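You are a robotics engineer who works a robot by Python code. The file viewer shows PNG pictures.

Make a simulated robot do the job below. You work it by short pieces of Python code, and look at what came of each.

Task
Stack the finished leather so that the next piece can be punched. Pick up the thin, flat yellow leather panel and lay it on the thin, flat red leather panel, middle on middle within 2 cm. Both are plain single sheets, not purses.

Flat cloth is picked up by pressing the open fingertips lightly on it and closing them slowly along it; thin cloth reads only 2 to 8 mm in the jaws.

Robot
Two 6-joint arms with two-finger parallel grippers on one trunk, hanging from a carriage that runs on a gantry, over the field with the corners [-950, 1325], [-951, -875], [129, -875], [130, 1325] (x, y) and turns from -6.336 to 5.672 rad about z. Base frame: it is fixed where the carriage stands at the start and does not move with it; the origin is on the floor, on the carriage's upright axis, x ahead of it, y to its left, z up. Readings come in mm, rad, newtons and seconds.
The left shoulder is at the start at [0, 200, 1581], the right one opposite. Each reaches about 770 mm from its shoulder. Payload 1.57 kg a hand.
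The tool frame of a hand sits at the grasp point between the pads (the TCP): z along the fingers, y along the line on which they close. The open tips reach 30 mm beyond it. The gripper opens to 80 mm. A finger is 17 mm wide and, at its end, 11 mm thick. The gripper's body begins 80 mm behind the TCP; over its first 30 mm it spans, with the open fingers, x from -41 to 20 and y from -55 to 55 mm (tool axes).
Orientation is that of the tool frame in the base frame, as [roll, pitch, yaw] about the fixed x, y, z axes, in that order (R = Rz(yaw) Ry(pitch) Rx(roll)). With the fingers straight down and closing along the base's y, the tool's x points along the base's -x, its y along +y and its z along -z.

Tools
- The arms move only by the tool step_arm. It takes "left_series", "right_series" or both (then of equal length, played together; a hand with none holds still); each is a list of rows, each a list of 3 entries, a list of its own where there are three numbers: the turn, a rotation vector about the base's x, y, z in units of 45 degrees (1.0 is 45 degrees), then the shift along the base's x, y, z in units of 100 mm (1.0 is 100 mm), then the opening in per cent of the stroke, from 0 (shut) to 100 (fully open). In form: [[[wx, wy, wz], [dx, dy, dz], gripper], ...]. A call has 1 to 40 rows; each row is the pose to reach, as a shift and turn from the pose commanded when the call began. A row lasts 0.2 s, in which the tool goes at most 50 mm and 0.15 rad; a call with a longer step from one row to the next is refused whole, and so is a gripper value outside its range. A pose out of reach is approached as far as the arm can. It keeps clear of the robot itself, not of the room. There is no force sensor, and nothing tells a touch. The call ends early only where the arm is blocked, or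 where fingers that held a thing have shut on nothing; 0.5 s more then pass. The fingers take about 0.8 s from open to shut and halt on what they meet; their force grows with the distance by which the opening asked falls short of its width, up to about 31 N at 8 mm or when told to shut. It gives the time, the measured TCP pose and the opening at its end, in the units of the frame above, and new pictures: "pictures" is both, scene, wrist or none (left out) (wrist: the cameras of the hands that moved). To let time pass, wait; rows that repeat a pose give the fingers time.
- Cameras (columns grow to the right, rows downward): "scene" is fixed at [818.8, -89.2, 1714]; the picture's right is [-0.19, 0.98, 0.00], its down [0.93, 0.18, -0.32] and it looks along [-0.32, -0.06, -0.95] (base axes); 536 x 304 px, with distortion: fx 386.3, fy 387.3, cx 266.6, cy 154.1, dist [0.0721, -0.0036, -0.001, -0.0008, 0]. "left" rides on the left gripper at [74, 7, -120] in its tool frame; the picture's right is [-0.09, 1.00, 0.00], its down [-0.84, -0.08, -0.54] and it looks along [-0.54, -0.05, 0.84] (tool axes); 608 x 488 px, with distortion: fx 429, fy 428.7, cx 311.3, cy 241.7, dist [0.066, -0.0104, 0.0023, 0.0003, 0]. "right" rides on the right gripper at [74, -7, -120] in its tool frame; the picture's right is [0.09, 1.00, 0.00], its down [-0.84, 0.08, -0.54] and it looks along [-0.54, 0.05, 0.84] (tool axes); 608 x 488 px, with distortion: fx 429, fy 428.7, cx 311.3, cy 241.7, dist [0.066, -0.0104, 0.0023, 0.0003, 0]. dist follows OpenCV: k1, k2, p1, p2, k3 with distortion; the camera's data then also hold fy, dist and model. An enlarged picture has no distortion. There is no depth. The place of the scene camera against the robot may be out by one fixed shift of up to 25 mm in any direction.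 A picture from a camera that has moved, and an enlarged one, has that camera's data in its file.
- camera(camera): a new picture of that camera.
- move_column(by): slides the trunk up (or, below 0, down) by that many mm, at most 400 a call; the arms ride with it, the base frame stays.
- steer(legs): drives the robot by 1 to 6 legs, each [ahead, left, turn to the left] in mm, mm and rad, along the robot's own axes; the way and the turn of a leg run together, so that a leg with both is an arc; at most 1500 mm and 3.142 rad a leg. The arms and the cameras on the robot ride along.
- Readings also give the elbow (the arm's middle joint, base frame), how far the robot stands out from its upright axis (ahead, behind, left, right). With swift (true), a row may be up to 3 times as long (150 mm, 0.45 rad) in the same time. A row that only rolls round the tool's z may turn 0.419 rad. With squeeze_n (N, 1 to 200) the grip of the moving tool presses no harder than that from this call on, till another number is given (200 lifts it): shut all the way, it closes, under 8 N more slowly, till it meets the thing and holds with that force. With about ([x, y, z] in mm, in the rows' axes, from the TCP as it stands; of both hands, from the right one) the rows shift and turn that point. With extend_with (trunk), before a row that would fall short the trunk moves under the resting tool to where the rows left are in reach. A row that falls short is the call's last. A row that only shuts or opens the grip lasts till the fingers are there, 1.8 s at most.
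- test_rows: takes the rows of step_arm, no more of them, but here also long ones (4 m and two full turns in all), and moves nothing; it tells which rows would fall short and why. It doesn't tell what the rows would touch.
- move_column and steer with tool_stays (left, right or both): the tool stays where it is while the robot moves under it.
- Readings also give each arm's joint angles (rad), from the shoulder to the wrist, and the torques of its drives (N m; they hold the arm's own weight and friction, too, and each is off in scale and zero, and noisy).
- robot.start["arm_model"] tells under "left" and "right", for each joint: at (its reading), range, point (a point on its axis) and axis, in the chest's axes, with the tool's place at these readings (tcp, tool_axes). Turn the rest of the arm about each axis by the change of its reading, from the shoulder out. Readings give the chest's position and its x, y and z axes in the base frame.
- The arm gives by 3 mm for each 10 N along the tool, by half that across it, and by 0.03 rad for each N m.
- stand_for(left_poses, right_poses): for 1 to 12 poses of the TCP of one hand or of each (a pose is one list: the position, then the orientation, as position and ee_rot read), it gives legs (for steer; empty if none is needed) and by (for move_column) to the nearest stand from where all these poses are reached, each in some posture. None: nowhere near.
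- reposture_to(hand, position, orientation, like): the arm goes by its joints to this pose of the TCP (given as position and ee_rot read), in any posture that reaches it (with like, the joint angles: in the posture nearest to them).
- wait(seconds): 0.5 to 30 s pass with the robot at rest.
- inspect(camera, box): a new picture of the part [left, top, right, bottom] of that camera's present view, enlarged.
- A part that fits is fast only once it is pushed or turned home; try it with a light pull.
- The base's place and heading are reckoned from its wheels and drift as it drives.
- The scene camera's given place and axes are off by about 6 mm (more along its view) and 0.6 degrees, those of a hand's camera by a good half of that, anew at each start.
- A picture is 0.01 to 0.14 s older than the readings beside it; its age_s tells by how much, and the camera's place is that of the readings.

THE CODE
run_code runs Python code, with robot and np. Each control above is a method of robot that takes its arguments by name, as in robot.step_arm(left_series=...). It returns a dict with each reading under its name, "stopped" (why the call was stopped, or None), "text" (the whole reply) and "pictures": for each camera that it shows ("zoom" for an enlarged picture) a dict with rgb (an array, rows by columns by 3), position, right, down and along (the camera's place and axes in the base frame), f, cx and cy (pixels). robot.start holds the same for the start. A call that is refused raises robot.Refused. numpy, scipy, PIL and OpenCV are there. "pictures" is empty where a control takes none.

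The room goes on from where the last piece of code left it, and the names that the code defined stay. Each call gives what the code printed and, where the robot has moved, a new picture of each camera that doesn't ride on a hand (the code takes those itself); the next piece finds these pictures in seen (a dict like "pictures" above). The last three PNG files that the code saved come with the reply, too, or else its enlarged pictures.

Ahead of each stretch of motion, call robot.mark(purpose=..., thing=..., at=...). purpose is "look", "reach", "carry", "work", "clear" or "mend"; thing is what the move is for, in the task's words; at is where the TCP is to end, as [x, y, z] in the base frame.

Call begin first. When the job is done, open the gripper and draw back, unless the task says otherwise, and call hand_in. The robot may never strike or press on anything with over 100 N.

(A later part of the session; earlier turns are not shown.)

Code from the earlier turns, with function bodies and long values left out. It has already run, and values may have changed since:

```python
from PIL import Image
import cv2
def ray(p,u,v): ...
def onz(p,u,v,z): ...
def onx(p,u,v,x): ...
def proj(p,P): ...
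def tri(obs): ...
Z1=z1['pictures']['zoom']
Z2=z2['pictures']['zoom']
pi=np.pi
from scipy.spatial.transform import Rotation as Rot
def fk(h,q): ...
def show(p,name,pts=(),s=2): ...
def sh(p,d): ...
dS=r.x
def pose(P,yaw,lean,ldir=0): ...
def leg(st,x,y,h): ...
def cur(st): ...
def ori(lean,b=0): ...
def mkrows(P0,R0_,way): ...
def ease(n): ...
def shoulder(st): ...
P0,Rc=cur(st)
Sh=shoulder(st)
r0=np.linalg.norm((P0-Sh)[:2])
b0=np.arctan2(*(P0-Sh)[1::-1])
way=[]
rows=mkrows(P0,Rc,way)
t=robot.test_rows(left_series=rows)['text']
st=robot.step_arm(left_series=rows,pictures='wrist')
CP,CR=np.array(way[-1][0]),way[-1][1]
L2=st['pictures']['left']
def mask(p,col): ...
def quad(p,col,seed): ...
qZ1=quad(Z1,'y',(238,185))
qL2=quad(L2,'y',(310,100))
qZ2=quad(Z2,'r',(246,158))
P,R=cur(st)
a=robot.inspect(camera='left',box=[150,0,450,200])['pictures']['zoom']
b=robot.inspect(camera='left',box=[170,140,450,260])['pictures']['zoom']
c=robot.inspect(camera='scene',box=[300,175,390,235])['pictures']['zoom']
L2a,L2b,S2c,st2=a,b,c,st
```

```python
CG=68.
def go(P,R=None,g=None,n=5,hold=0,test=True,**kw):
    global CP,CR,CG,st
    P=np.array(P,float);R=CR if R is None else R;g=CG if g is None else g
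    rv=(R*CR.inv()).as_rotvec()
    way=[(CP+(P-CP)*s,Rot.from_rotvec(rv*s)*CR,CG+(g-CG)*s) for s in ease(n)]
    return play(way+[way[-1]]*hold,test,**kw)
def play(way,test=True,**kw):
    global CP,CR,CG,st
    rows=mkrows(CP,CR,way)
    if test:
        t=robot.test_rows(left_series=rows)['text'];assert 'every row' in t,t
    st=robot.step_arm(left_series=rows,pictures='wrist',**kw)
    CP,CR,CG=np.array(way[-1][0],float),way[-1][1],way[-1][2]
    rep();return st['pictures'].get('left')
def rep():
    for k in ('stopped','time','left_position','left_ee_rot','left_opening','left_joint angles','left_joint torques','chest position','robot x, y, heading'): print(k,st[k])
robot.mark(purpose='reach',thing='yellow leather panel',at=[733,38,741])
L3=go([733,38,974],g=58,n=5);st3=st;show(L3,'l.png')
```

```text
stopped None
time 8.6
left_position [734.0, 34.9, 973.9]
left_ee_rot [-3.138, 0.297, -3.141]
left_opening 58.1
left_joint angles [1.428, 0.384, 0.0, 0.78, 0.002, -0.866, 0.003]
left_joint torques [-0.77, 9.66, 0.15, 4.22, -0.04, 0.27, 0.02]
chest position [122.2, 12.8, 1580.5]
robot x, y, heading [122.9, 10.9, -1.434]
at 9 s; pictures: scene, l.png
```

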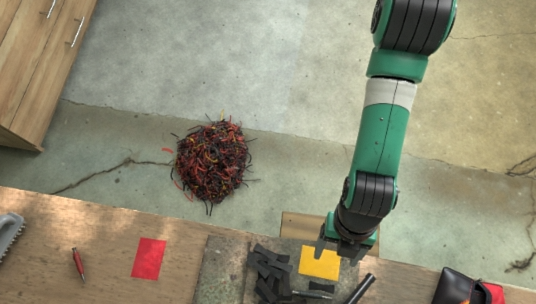

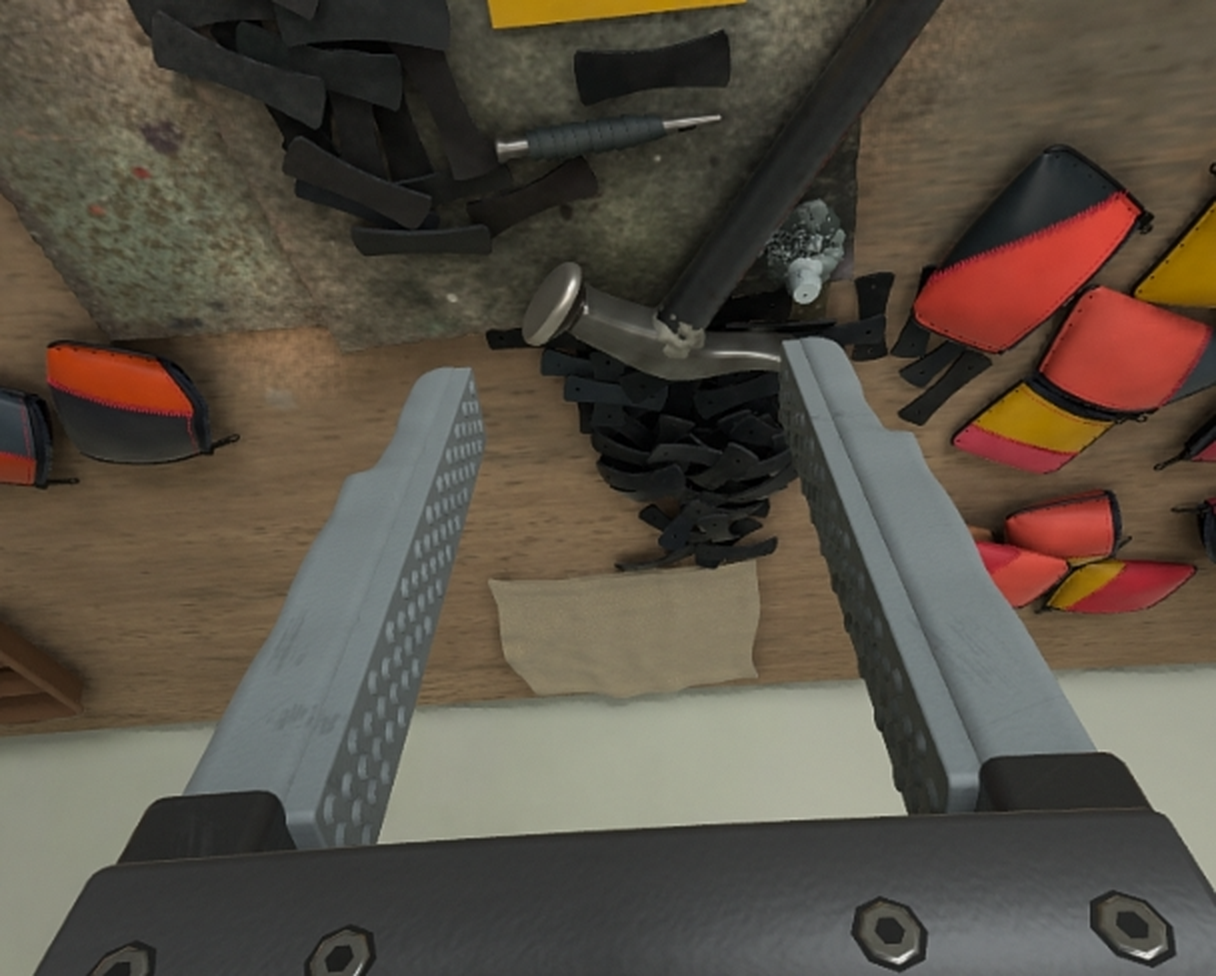

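```python
X=[tri([(L2,*qL2[3]),(L3,492/2-.25,28/2-.25)]),tri([(L2,*qL2[2]),(L3,746/2-.25,3/2-.25)]),tri([(L2,360.5,171),(L3,360,58.5)])]
print(X)
S3c=robot.inspect(camera='scene',box=[290,225,390,295])['pictures']['zoom']
assert max(X[0][0][2],X[1][0][2])<725
st=robot.move_column(by=-203);rep();CP=CP+[0,0,-203]
L4=robot.camera(camera='left')['pictures']['left'];st4=st;show(L4,'l.png')
```

```text
[(array([769.6, -11.8, 709.5]), [np.float64(0.3400748021049229), np.float64(0.3400748021049389)]), (array([770.15,  87.57, 709.9 ]), [np.float64(0.39982631061774704), np.float64(0.39982631061774565)]), (array([811.9 ,  77.52, 714.26]), [np.float64(0.37181994998362267), np.float64(0.3718199499836525)])]
stopped None
time 11.6
left_position [733.8, 37.3, 770.6]
left_ee_rot [-3.138, 0.297, -3.141]
left_opening 58.1
left_joint angles [1.428, 0.384, 0.0, 0.78, 0.002, -0.866, 0.003]
left_joint torques [-0.2, 9.65, 0.0, 4.41, 0.02, 0.2, -0.06]
chest position [121.5, 10.6, 1377.8]
robot x, y, heading [122.9, 10.9, -1.434]
at 12 s; pictures: scene, l.png
```

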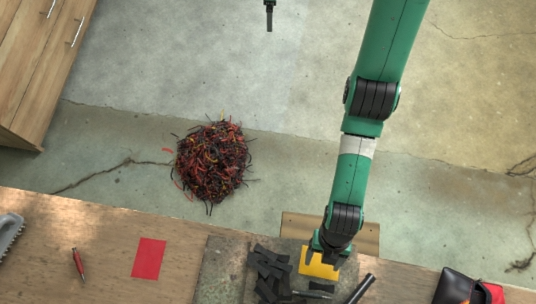

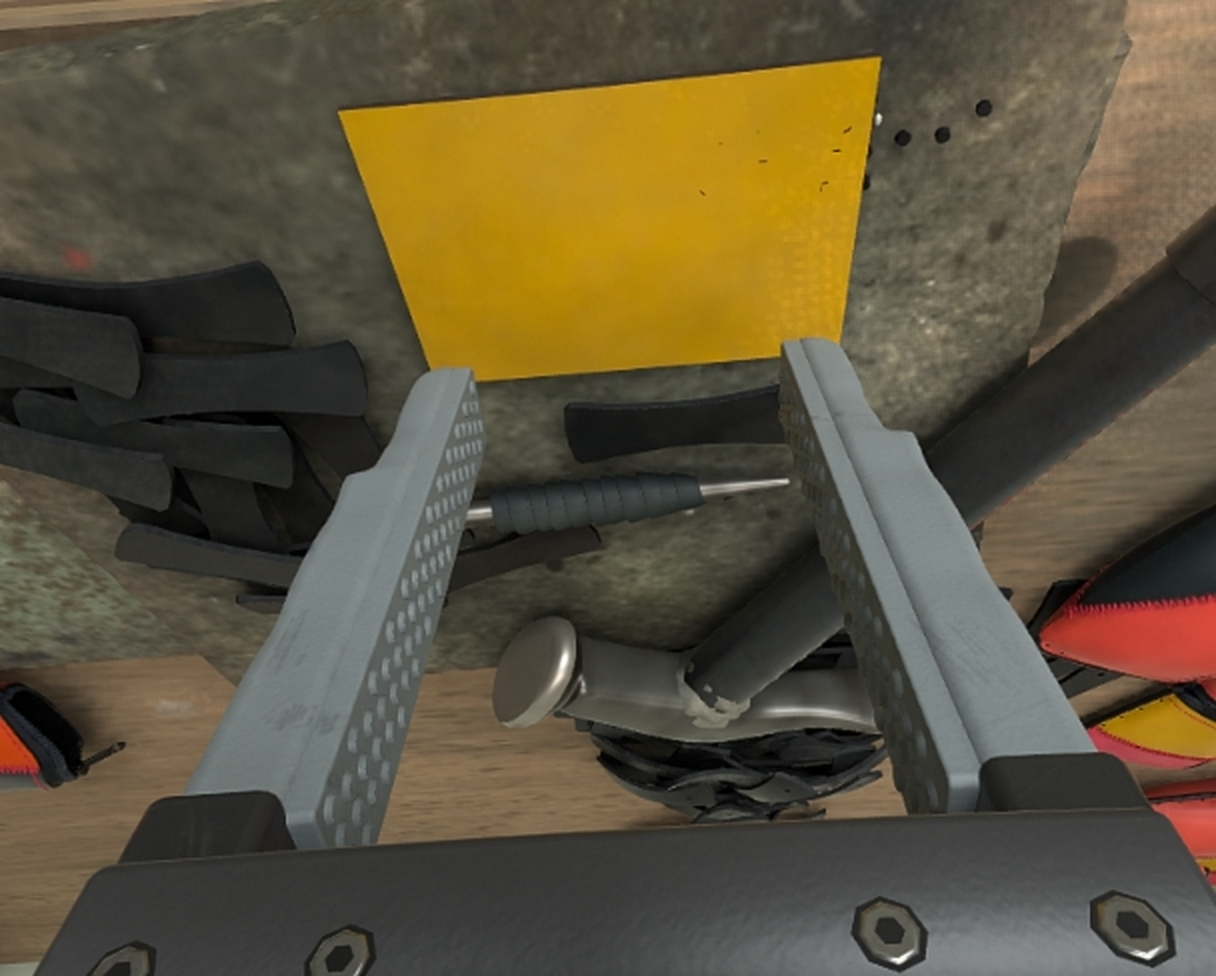

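```python
qL4=quad(L4,'y',(310,100));print(qL4)
qL2a=quad(L2a,'y',(310,200))
for i in range(4): print(tri([(L2a,*qL2a[i]),(L4,*qL4[i])]),tri([(L2,*qL2[i]),(L4,*qL4[i])]))
print(tri([(L4,*qL4[3]),(L3,492/2-.25,28/2-.25)]),tri([(L4,*qL4[2]),(L3,746/2-.25,3/2-.25)]))
for z in (706,708,710,712):
    for p,q in ((L2a,qL2a),(L4,qL4),(sh(Z1,dS),qZ1)):
        Q=np.array([onz(p,*c,z) for c in q]);print(z,Q.mean(0),np.linalg.norm(Q-np.roll(Q,-1,0),axis=1))
# fingertip corners in the camera's own (uncorrected) frame, scale from the known opening
for p,s_,uv in ((L2b,st2,[(217,421),(1029,352),(254,575),(1021,515)]),(L4,st4,[(471,368),(782,342)])):
    P,R=cur(s_);o=R.inv().apply(p['position']-P);print('cam',o)
    for k in range(0,len(uv),2):
        d=[R.inv().apply(ray(p,u/2-.25,v/2-.25)) for u,v in uv[k:k+2]]
        for zt in (26,28,30): print(zt,[o+x*(zt-o[2])/x[2] for x in d])
S4c=robot.inspect(camera='scene',box=[280,230,370,290])['pictures']['zoom']
P,R=cur(st4)
show(sh(S4c,dS),'z3.png',[P+R.apply([sx*8.5,sy*29,30]) for sx in(-1,1) for sy in (-1,1)])
L4b=robot.inspect(camera='left',box=[190,130,440,270])['pictures']['zoom'];show(L4b,'z2.png')
```

```text
[[168.11  55.77]
 [440.62  28.19]
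 [419.96 168.68]
 [214.82 185.33]]
(array([703.56, -12.89, 704.08]), [np.float64(0.35263472907425564), np.float64(0.35263472907432736)]) (array([705.13, -14.09, 700.63]), [np.float64(0.40337401364563413), np.float64(0.403374013645814)])
(array([703.13,  88.  , 705.29]), [np.float64(0.2787534596963995), np.float64(0.2787534596963478)]) (array([702.48,  87.65, 706.45]), [np.float64(0.3743476493459333), np.float64(0.37434764934557246)])
(array([778.01,  89.57, 696.73]), [np.float64(1.3397690875245654), np.float64(1.3397690875246953)]) (array([779.36,  89.89, 695.35]), [np.float64(1.462548289650787), np.float64(1.4625482896507838)])
(array([777.33, -14.82, 697.06]), [np.float64(1.3210081725062894), np.float64(1.3210081725059633)]) (array([778.37, -15.32, 695.76]), [np.float64(1.2297329449691383), np.float64(1.2297329449688652)])
(array([772.65, -13.39, 701.12]), [np.float64(0.6814108411296769), np.float64(0.6814108411296543)]) (array([774.17,  89.37, 699.66]), [np.float64(0.16751628263844556), np.float64(0.16751628263840856)])
706 [737.32  37.63 706.  ] [100.28  70.05 100.05  69.93]
706 [735.68  37.77 706.  ] [100.24  65.42 100.07  65.06]
706 [733.74  39.04 706.  ] [98.22 67.97 98.13 68.68]
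708 [736.08  37.68 708.  ] [99.67 69.62 99.44 69.5 ]
708 [734.33  37.85 708.  ] [98.98 64.6  98.81 64.24]
708 [733.9   38.81 708.  ] [98.03 67.84 97.94 68.54]
710 [734.85  37.74 710.  ] [99.05 69.19 98.83 69.07]
710 [732.97  37.92 710.  ] [97.71 63.77 97.55 63.42]
710 [734.07  38.57 710.  ] [97.84 67.71 97.75 68.41]
712 [733.61  37.79 712.  ] [98.44 68.76 98.22 68.64]
712 [731.62  38.   712.  ] [96.45 62.95 96.29 62.6 ]
712 [734.23  38.34 712.  ] [97.64 67.58 97.55 68.27]
cam [  72.74    6.41 -121.12]
26 [array([  6.68, -33.92,  26.  ]), array([ 6.54, 35.45, 26.  ])]
28 [array([  5.79, -34.47,  28.  ]), array([ 5.64, 35.84, 28.  ])]
30 [array([  4.89, -35.02,  30.  ]), array([ 4.74, 36.24, 30.  ])]
26 [array([ -8.67, -33.76,  26.  ]), array([-9.02, 35.14, 26.  ])]
28 [array([ -9.77, -34.31,  28.  ]), array([-10.13,  35.54,  28.  ])]
30 [array([-10.88, -34.85,  30.  ]), array([-11.24,  35.93,  30.  ])]
cam [  73.5     6.33 -121.03]
26 [array([  6.9 , -28.36,  26.  ]), array([ 6.74, 29.59, 26.  ])]
28 [array([  6.  , -28.84,  28.  ]), array([ 5.83, 29.91, 28.  ])]
30 [array([  5.09, -29.31,  30.  ]), array([ 4.92, 30.23, 30.  ])]
at 12 s; pictures: z3.png, z2.png
```

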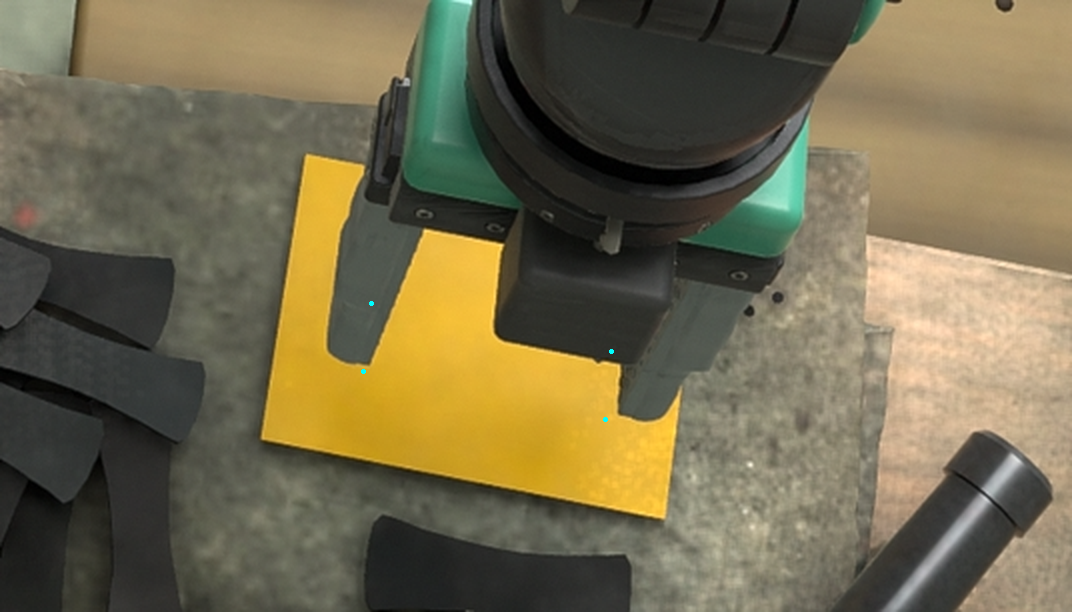

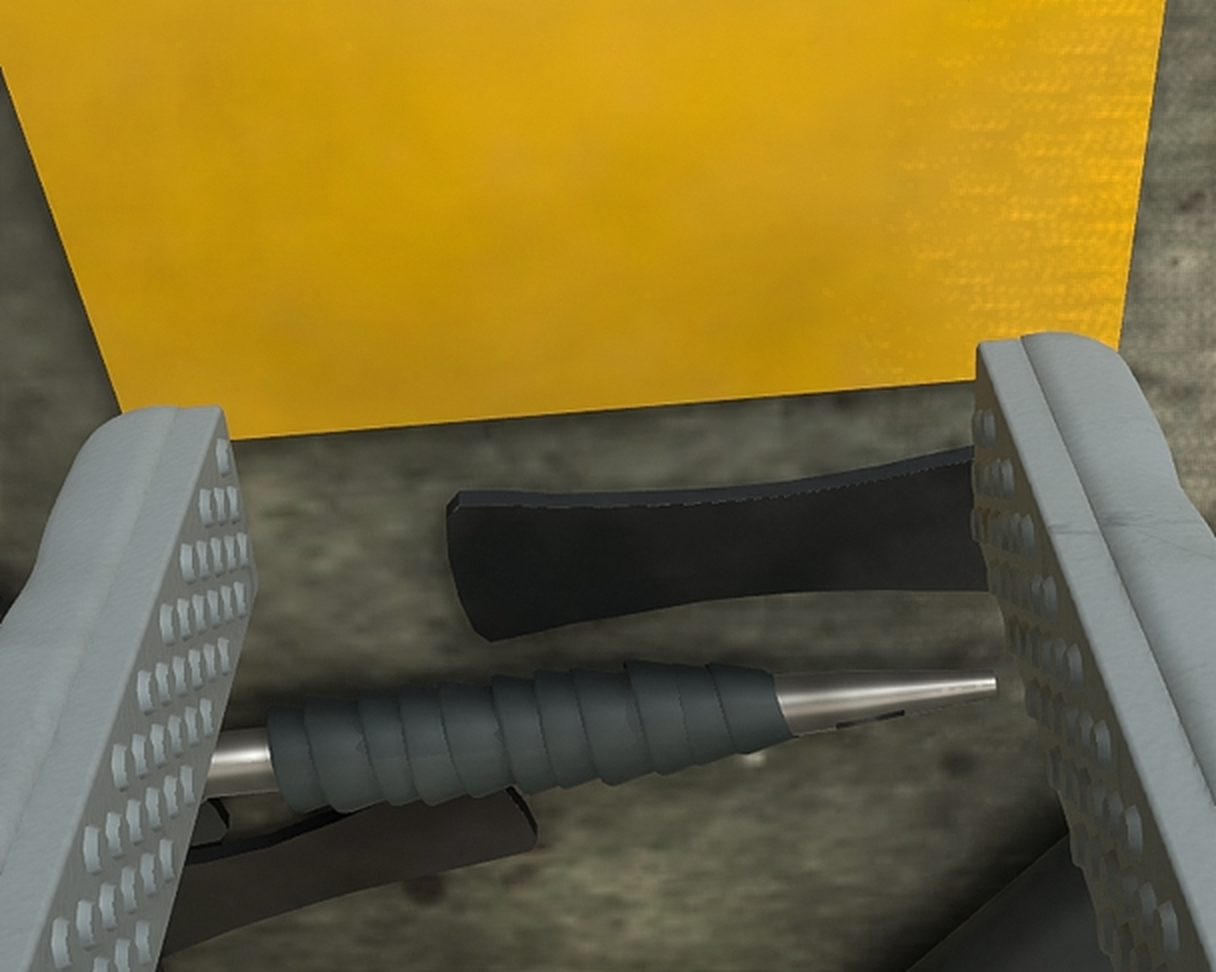

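```python
from scipy.ndimage import map_coordinates,gaussian_filter
def refine(p,q,col,w=7):
    I=p['rgb'].astype(float);G=gaussian_filter(I[...,0]-I[...,2] if col=='y' else I[...,0]-I[...,1],0.6);ce=np.mean(q,0);ls=[];rs=np.random.RandomState(0)
    for i in range(4):
        A,B=np.array(q[i],float),np.array(q[(i+1)%4],float);d=(B-A)/np.linalg.norm(B-A);n=np.array([d[1],-d[0]])
        if n@(A-ce)<0:n=-n
        pts=[]
        for t in np.linspace(.06,.94,60):
            s=np.arange(-w,w,.1);c=A+(B-A)*t+s[:,None]*n;v=map_coordinates(G,c.T[::-1],order=3,prefilter=False);pts.append(c[np.argmin(np.gradient(v))])
        pts=np.array(pts);best=None
        for _ in range(200):
            a,b=pts[rs.choice(60,2,replace=False)];m=np.array([b[1]-a[1],a[0]-b[0]]);m/=np.linalg.norm(m);k=abs((pts-a)@m)<.5
            if best is None or k.sum()>best.sum():best=k
        mu=pts[best].mean(0);m=np.linalg.svd(pts[best]-mu)[2][1];ls.append((m,m@mu))
    return np.array([np.linalg.solve([ls[i-1][0],ls[i][0]],[ls[i-1][1],ls[i][1]]) for i in range(4)])
qL4=refine(L4,[(169,55),(440,28),(419,176),(217,192)],'y');qL2a=refine(L2a,qL2a,'y');qZ1=refine(Z1,qZ1,'y');qZ2=refine(Z2,qZ2,'r')
for i in range(4): print(tri([(L2a,*qL2a[i]),(L4,*qL4[i])]))
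sift=cv2.SIFT_create(contrastThreshold=0.01)
def feats(p): 
    g=cv2.cvtColor(p['rgb'],cv2.COLOR_RGB2GRAY);k,d=sift.detectAndCompute(g,None);return np.array([x.pt for x in k])-0.25,d
def match(p,q,tol=3):
    (a,da),(b,db)=feats(p),feats(q);out=[]
    for m,n in cv2.BFMatcher().knnMatch(da,db,k=2):
        if m.distance<.8*n.distance:
            X,e=tri([(p,*a[m.queryIdx]),(q,*b[m.trainIdx])])
            if max(e)<tol and 660<X[2]<760: out.append((a[m.queryIdx],b[m.trainIdx],X,e[0]))
    return out
for nm,p,q in (('2-3',L2,L3),('2-4',L2,L4),('2a-4',L2a,L4),('3-4',L3,L4)):
    M=match(p,q);X=np.array([m[2] for m in M]);print(nm,len(M),np.median([m[3] for m in M]),np.histogram(X[:,2],np.arange(680,722,3))[0])
for z in (702,704,706,708,710):
    for p,q in ((L2a,qL2a),(L4,qL4),(sh(Z1,dS),qZ1)):
        Q=np.array([onz(p,*c,z) for c in q]);print(z,Q.mean(0),np.linalg.norm(Q-np.roll(Q,-1,0),axis=1))
for z in (670,680,690,700):
    Q=np.array([onz(sh(Z2,dS),*c,z) for c in qZ2]);print('red',z,Q.mean(0),np.linalg.norm(Q-np.roll(Q,-1,0),axis=1))
```

```text
(array([703.77, -12.81, 703.79]), [np.float64(0.34738889960994934), np.float64(0.3473888996098036)])
(array([703.01,  87.74, 705.76]), [np.float64(0.27905639094520013), np.float64(0.2790563909449671)])
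(array([771.11,  87.18, 707.83]), [np.float64(0.09682502304891992), np.float64(0.0968250230489777)])
(array([771.61, -12.02, 706.82]), [np.float64(0.28486299576052293), np.float64(0.2848629957604774)])
2-3 283 0.3625141501391937 [10 28 73 17  4  1  6  6 52 26  2 10  5]
2-4 145 0.3165451504854848 [ 3  3  7  0  3  1  4 56 33  9  3  2  1]
2a-4 299 0.18618641647020523 [  1   1   0   2   0   5  10 105 148  13   5   2   4]
3-4 65 0.36921578458124776 [ 8  0  5  0  0  0  0  0 31  6  0  3  4]
702 [739.76  37.5  702.  ] [101.17  70.63 101.05  70.55]
702 [740.71  37.62 702.  ] [102.44  71.43 102.29  71.28]
702 [733.08  39.48 702.  ] [100.62  70.49 100.62  70.42]
704 [738.52  37.56 704.  ] [100.56  70.21 100.44  70.12]
704 [739.33  37.69 704.  ] [101.18  70.55 101.03  70.41]
704 [733.25  39.25 704.  ] [100.42  70.35 100.43  70.28]
706 [737.29  37.61 706.  ] [99.95 69.78 99.83 69.7 ]
706 [737.95  37.77 706.  ] [99.93 69.67 99.78 69.53]
706 [733.41  39.01 706.  ] [100.23  70.21 100.23  70.14]
708 [736.05  37.67 708.  ] [99.34 69.35 99.22 69.27]
708 [736.56  37.85 708.  ] [98.67 68.79 98.52 68.65]
708 [733.57  38.77 708.  ] [100.03  70.08 100.03  70.01]
710 [734.81  37.72 710.  ] [98.73 68.92 98.61 68.85]
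710 [735.18  37.93 710.  ] [97.41 67.92 97.26 67.78]
710 [733.74  38.54 710.  ] [99.84 69.94 99.84 69.87]
red 670 [ 805.22 -400.77  670.  ] [ 70.44 100.85  70.53 100.78]
red 680 [ 805.34 -397.76  680.  ] [69.78 99.9  69.87 99.83]
red 690 [ 805.45 -394.76  690.  ] [69.11 98.95 69.2  98.88]
red 700 [ 805.57 -391.75  700.  ] [68.45 98.   68.54 97.93]
at 12 s; pictures: none, as the robot has not moved
```

```python
robot.mark(purpose='reach',thing='yellow leather panel',at=[734,37,733])
print([robot.camera(camera='left').get('left_joint torques') for _ in range(4)])
st=robot.move_column(by=-37.5);rep();CP=CP+[0,0,-37.5]
print([robot.camera(camera='left').get('left_joint torques') for _ in range(4)])
L5=robot.camera(camera='left')['pictures']['left'];st5=st;show(L5,'l.png')
L5b=robot.inspect(camera='left',box=[190,130,440,270])['pictures']['zoom'];show(L5b,'z2.png')
```

```text
[None, None, None, None]
stopped None
time 12.6
left_position [733.7, 35.6, 736.4]
left_ee_rot [-3.139, 0.297, -3.141]
left_opening 57.6
left_joint angles [1.426, 0.375, 0.0, 0.813, 0.0, -0.89, 0.005]
left_joint torques [-0.64, 7.96, -0.02, 2.23, -0.07, 0.54, 0.07]
chest position [122.2, 11.5, 1340.5]
robot x, y, heading [122.8, 10.9, -1.434]
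[None, None, None, None]
at 14 s; pictures: scene, l.png, z2.png
```

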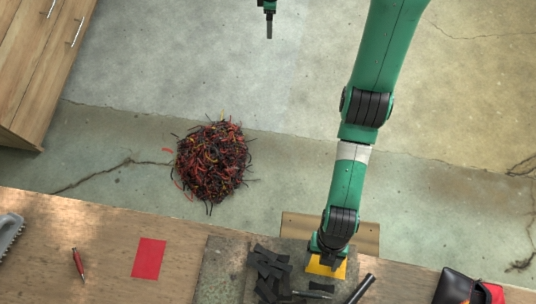

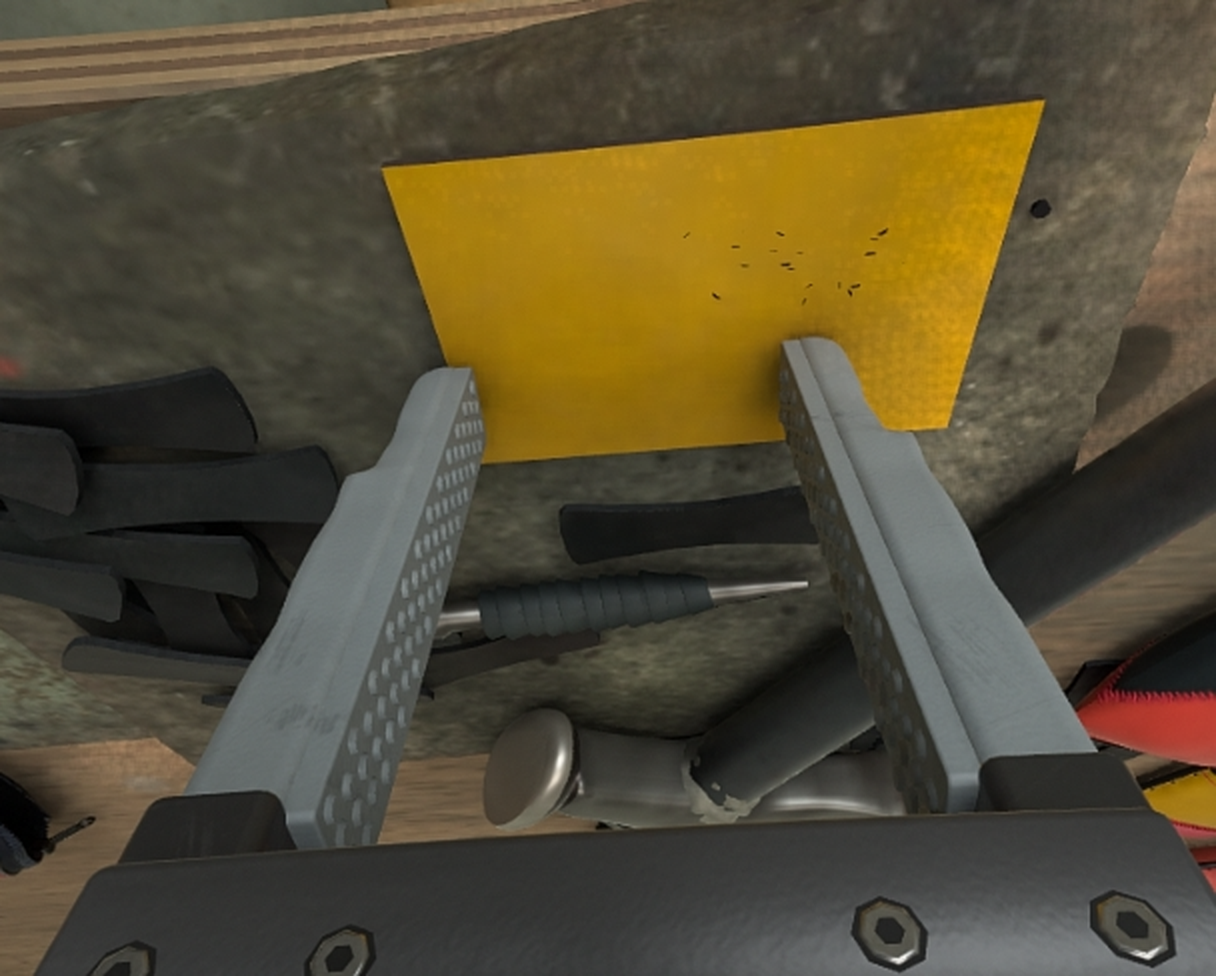

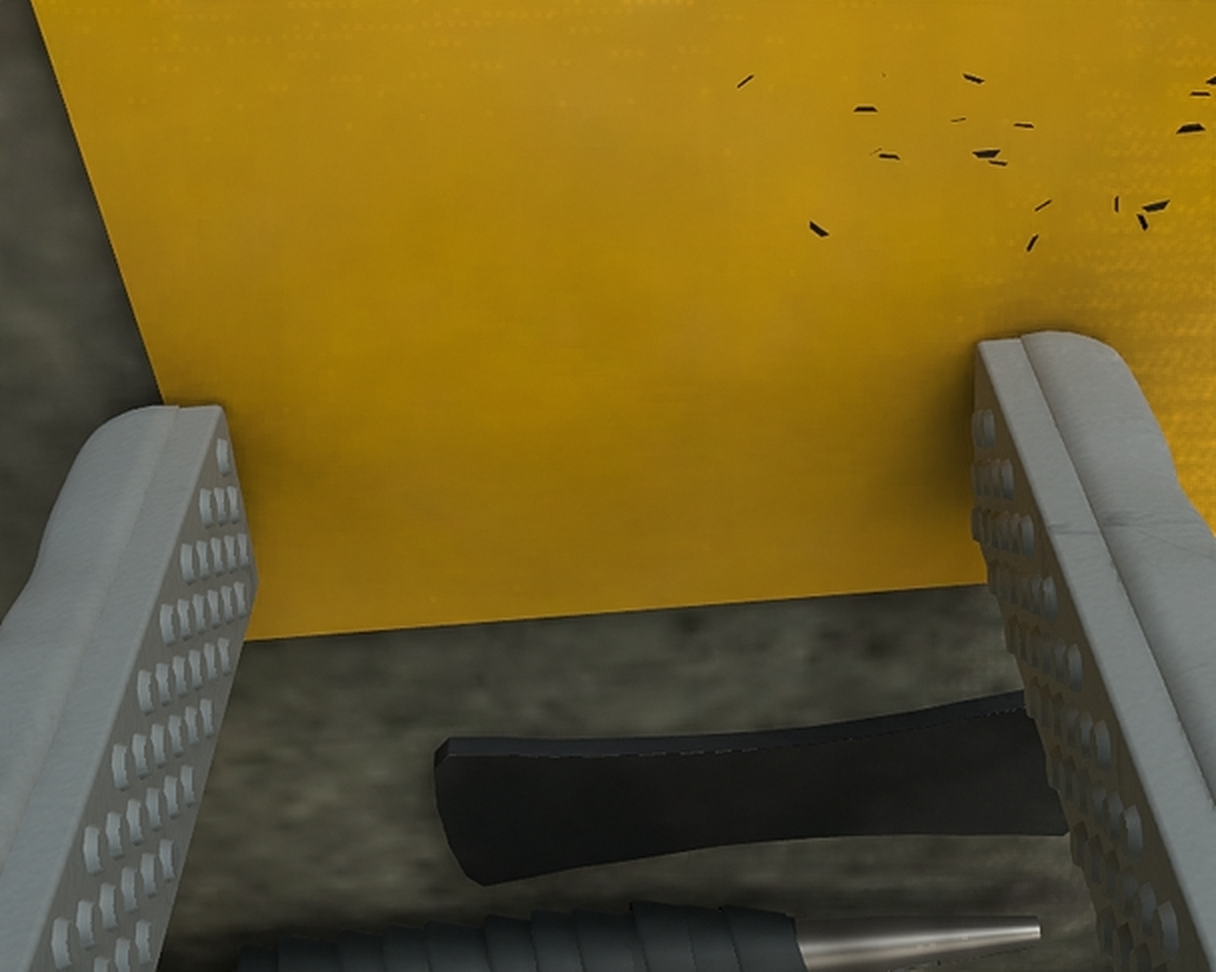

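```python
r=robot.camera(camera='left');L6=r['pictures']['left'];print(r['text'])
for p in (L5,L6):
    try:
        q=refine(p,[(191,84),(522,49),(474,214),(237,232)],'y');print(np.array([onz(p,*c,705.8) for c in q]))
    except Exception as e: print(e)
show(L6,'l.png')
show(robot.inspect(camera='scene',box=[280,230,370,290])['pictures']['zoom'],'z3.png')
```

```text
taken
[[697.82   4.12 705.8 ]
 [697.69 104.74 705.8 ]
 [767.45 104.64 705.8 ]
 [767.52   4.47 705.8 ]]
[[696.06   4.47 705.8 ]
 [696.11 103.52 705.8 ]
 [764.74 103.36 705.8 ]
 [764.68   4.72 705.8 ]]
at 15 s; pictures: l.png, z3.png
```

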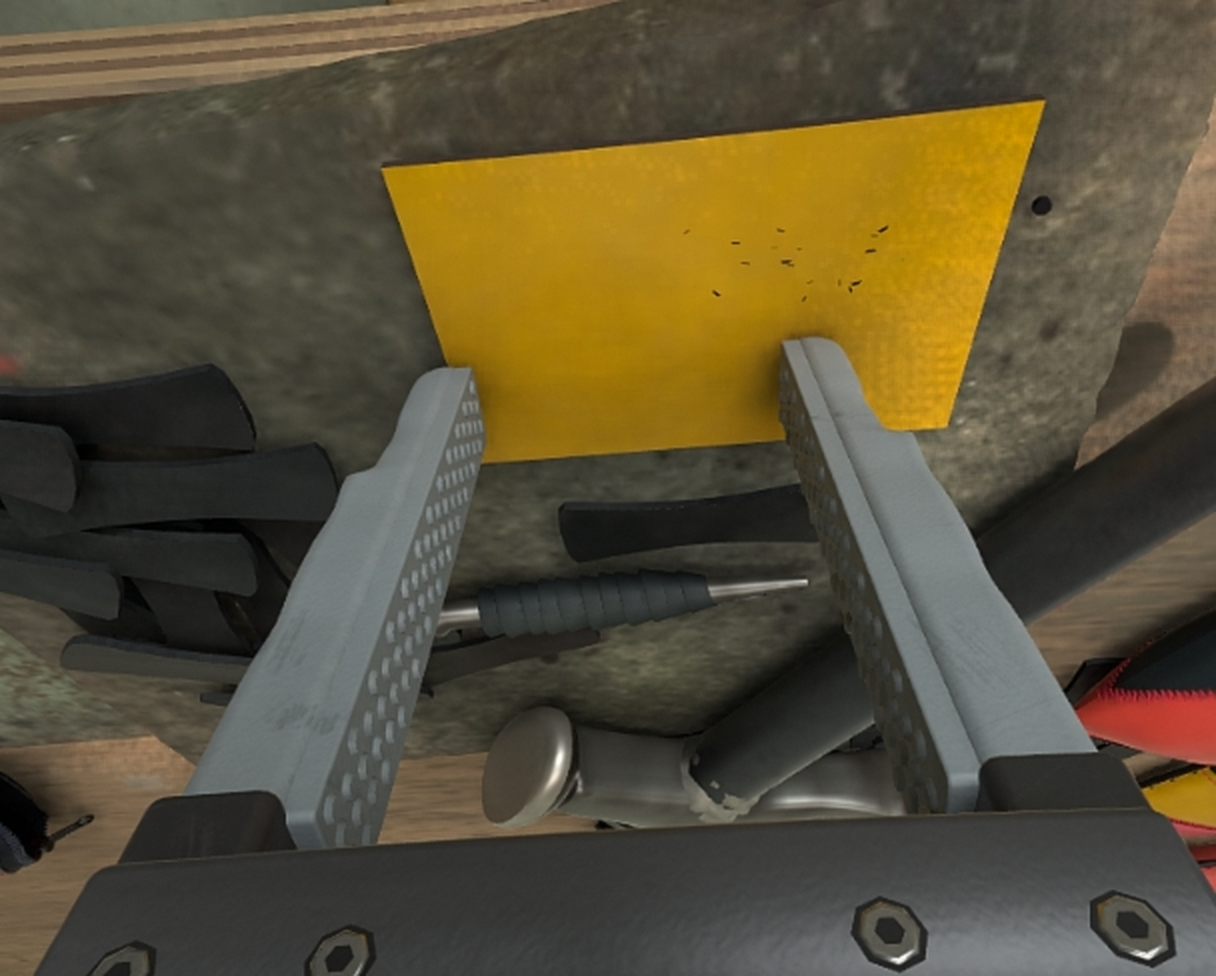

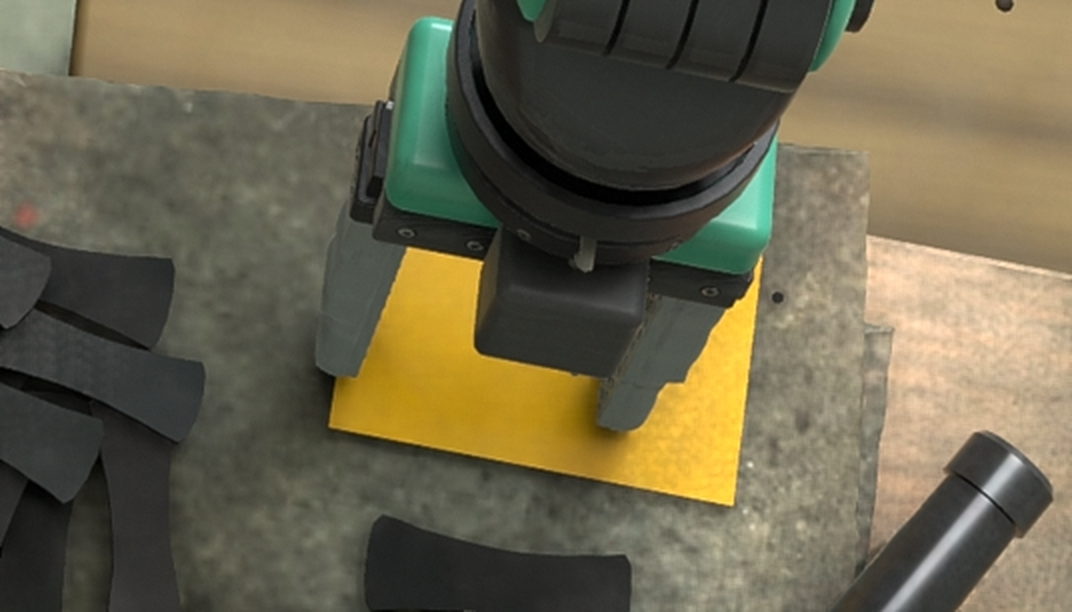

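```python
robot.mark(purpose='reach',thing='yellow leather panel',at=[734,36,736])
L7=play([(CP,CR,g) for g in np.linspace(58,34,7)[1:]]);show(L7,'l.png')
show(robot.inspect(camera='scene',box=[280,230,370,290])['pictures']['zoom'],'z3.png')
```

```text
stopped None
time 16.8
left_position [737.0, 36.8, 737.0]
left_ee_rot [3.14, 0.309, -3.141]
left_opening 35.1
left_joint angles [1.426, 0.375, 0.0, 0.806, -0.003, -0.873, 0.01]
left_joint torques [-0.6, 4.99, 0.08, 1.74, 0.29, -0.26, -0.03]
chest position [123.8, 11.6, 1339.7]
robot x, y, heading [122.9, 11.0, -1.434]
at 18 s; pictures: scene, l.png, z3.png
```

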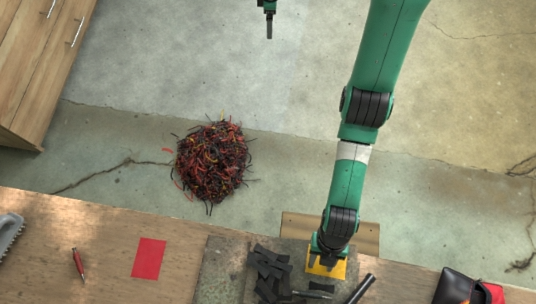

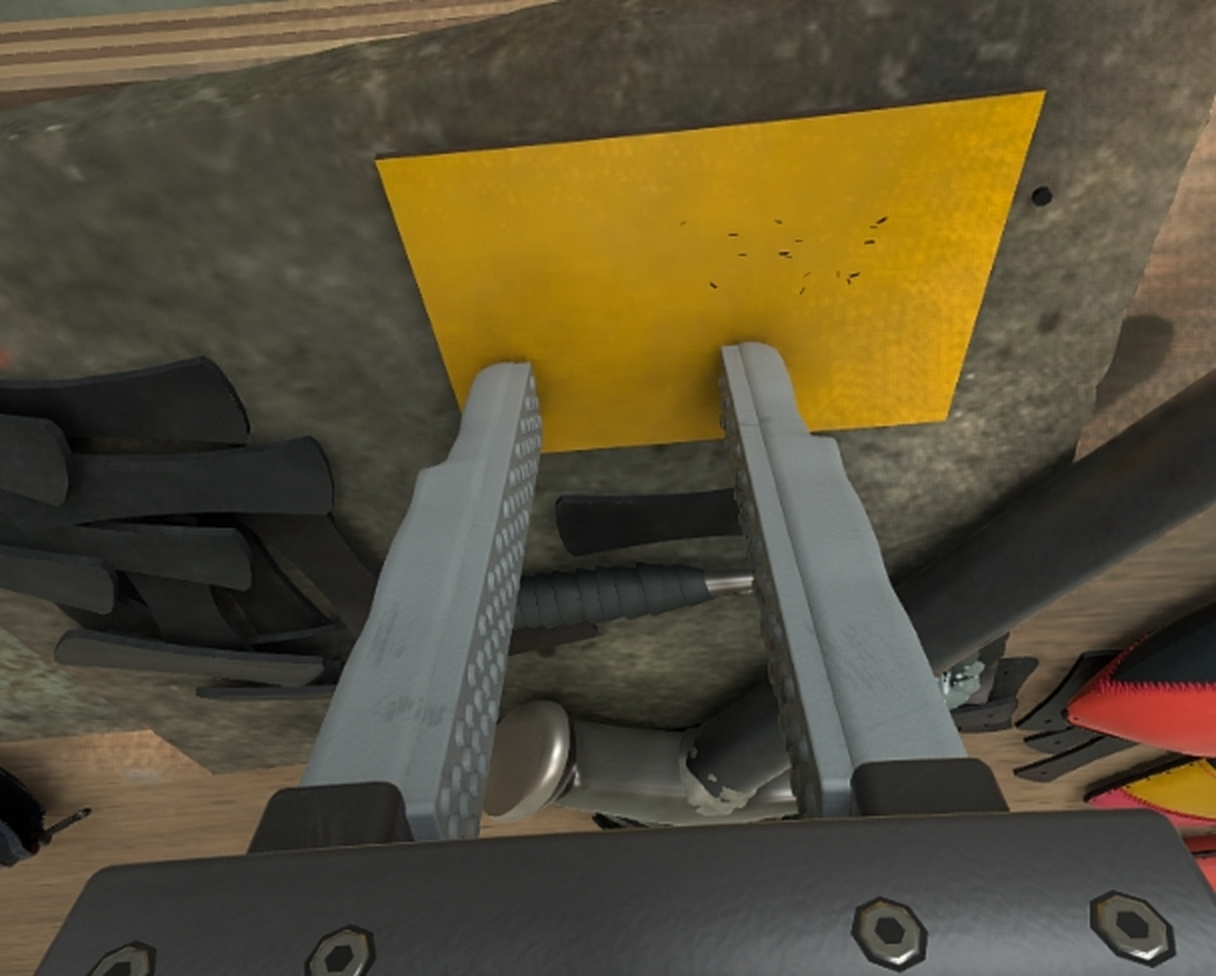

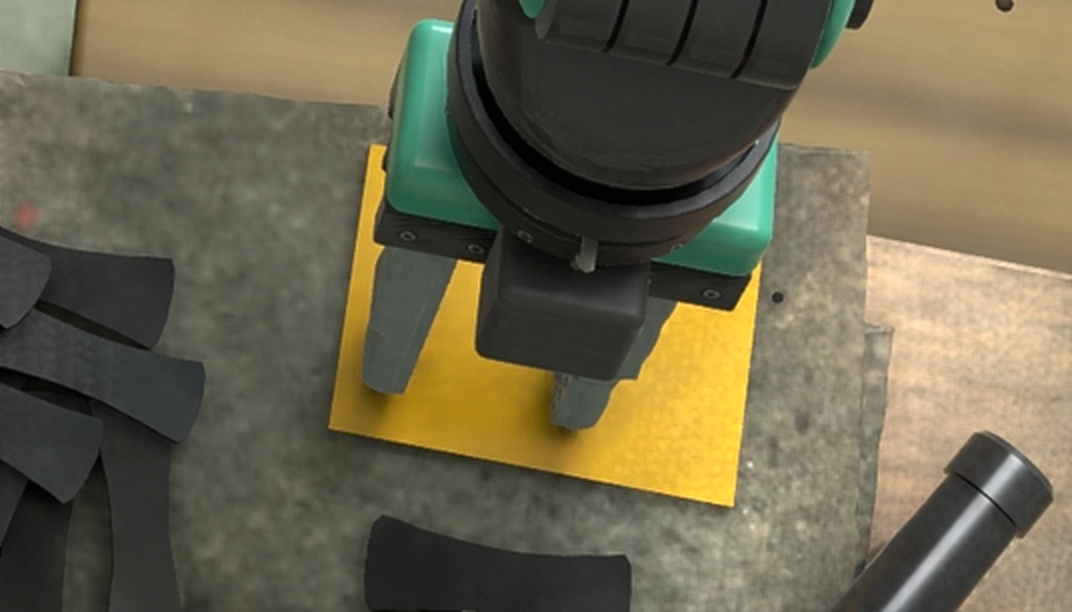

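```python
L8=robot.camera(camera='left')['pictures']['left']
for p in (L7,L8):
    q=refine(p,[(188,80),(523,45),(473,209),(234,228)],'y');print(np.array([onz(p,*c,705.8) for c in q]),p['position'])
def enh(p,name):
    m=cv2.erode(mask(p,'y'),np.ones((3,3)))>0;g=gaussian_filter(p['rgb'][...,:2].astype(float).sum(2),0.8)
    lo,hi=np.percentile(g[m],[4,99]);im=np.clip((g-lo)/(hi-lo),0,1)*255
    Image.fromarray(im.astype(np.uint8)[20:260,160:560]).resize((1200,720),Image.BICUBIC).save(name)
enh(L6,'z1.png');enh(L8,'z2.png')
show(robot.inspect(camera='left',box=[220,130,410,240])['pictures']['zoom'],'z3.png')
```

```text
[[696.52   4.07 705.8 ]
 [696.45 103.65 705.8 ]
 [765.49 103.49 705.8 ]
 [765.48   4.25 705.8 ]] [629.1  44.6 829.5]
[[696.51   3.99 705.8 ]
 [696.4  103.62 705.8 ]
 [765.45 103.44 705.8 ]
 [765.47   4.18 705.8 ]] [628.9  44.6 829.3]
at 18 s; pictures: z1.png, z2.png, z3.png
```

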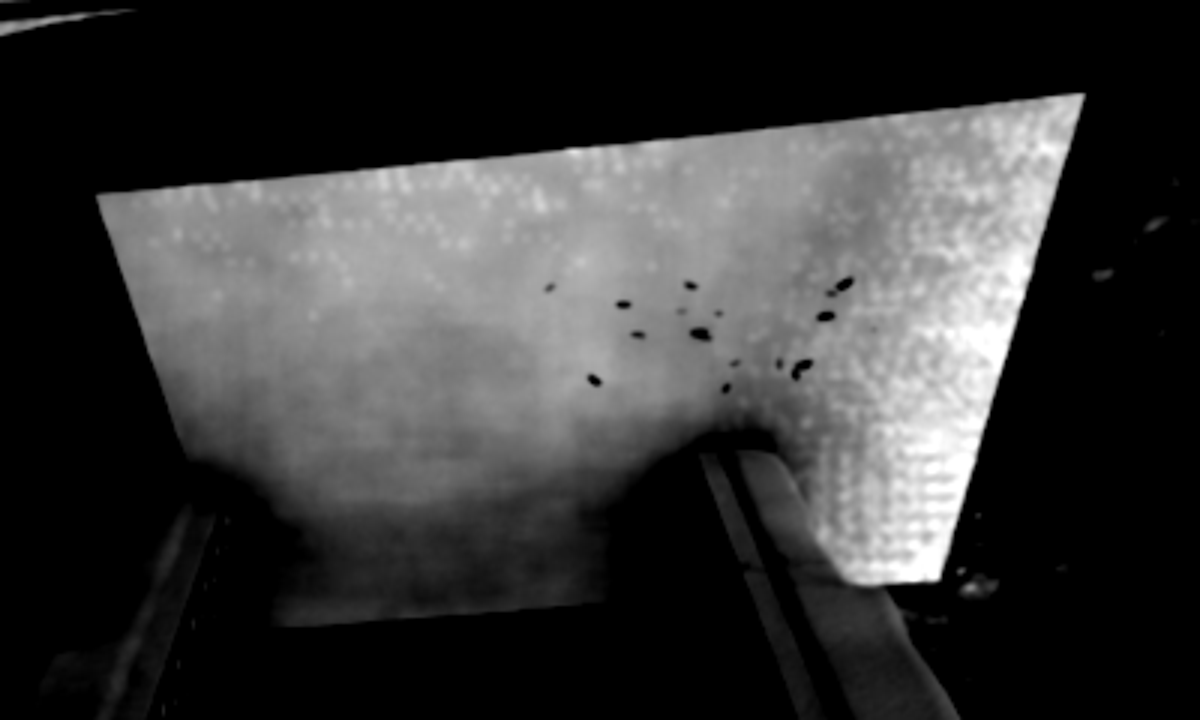

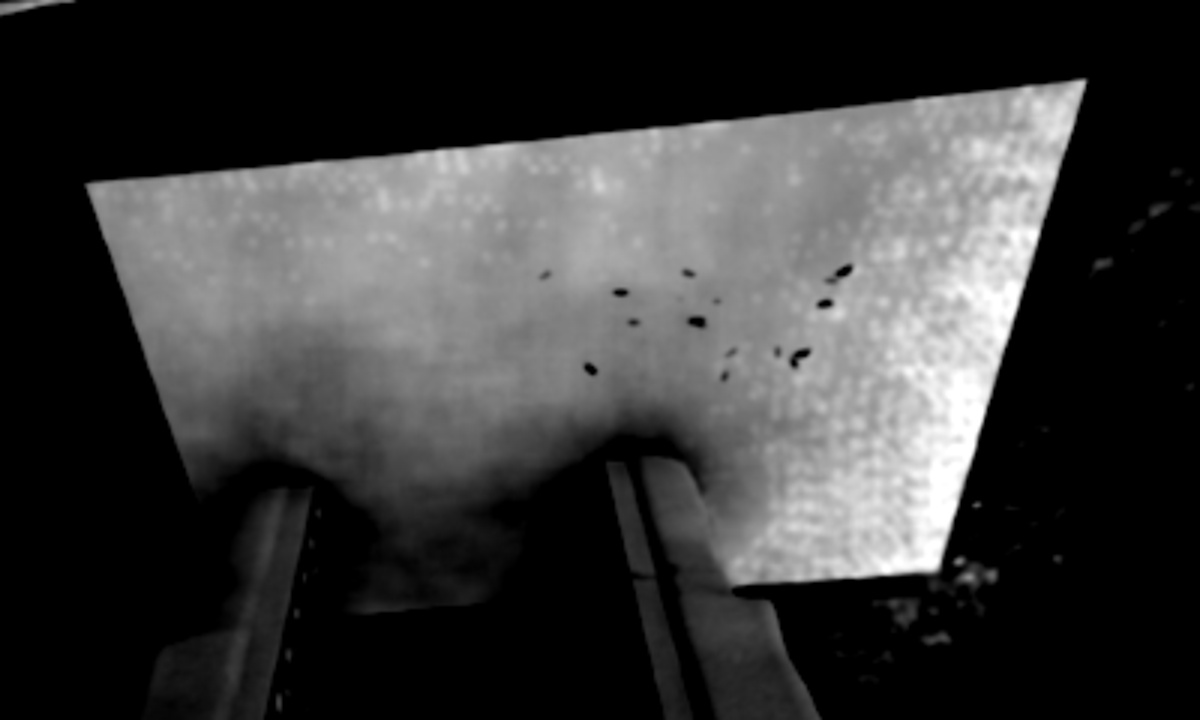

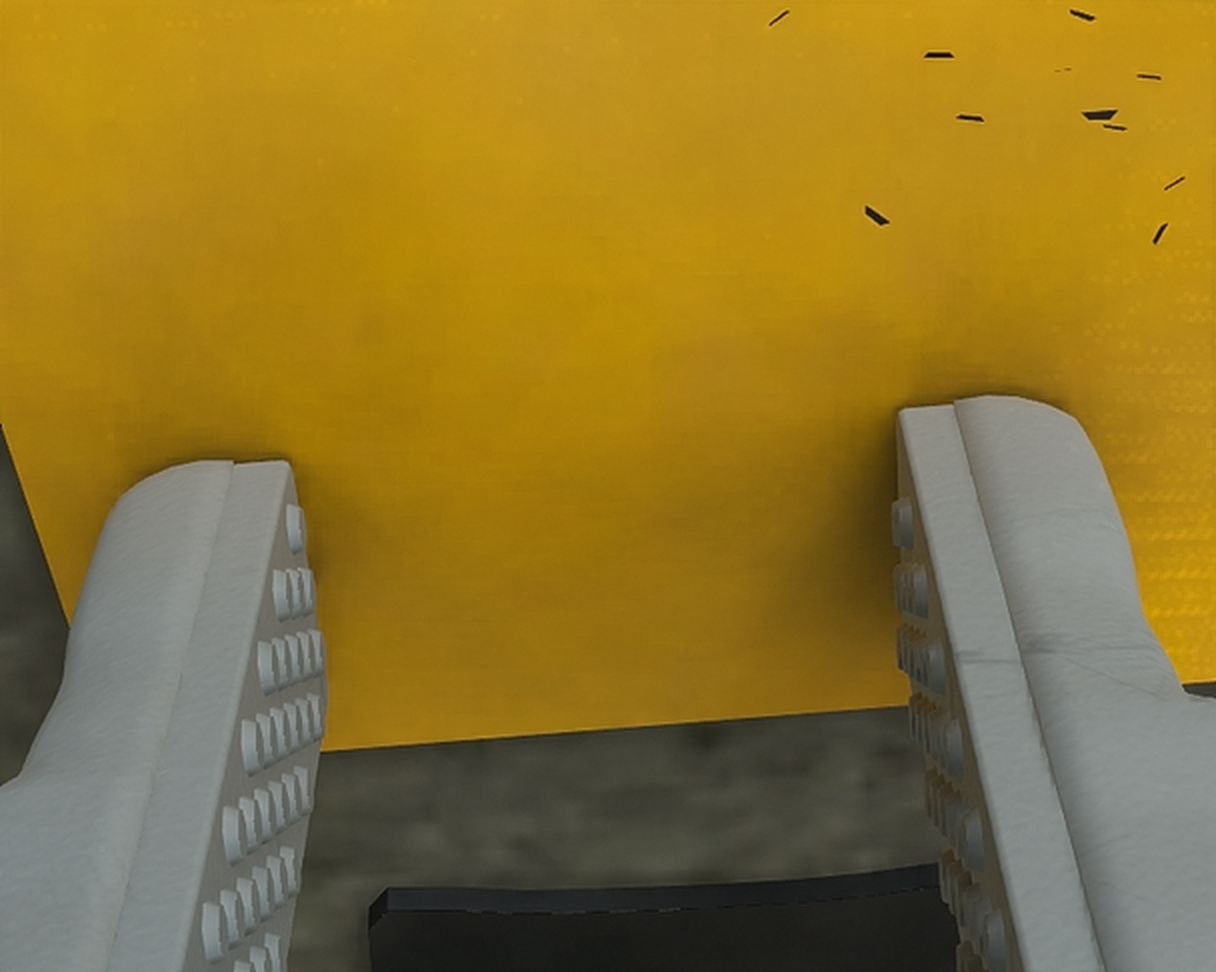

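```python
L9=play([(CP,CR,g) for g in np.linspace(34,0,10)[1:]]+[(CP,CR,0)]);show(L9,'l.png')
show(robot.inspect(camera='scene',box=[280,230,370,290])['pictures']['zoom'],'z3.png')
```

```text
stopped None
time 21.1
left_position [737.4, 37.1, 737.0]
left_ee_rot [-3.14, 0.307, -3.135]
left_opening 0.0
left_joint angles [1.428, 0.38, 0.0, 0.798, -0.002, -0.873, 0.01]
left_joint torques [-0.87, 5.48, 0.22, 1.31, 0.22, -0.25, -0.01]
chest position [123.8, 11.6, 1339.7]
robot x, y, heading [122.9, 11.0, -1.434]
at 22 s; pictures: scene, l.png, z3.png
```

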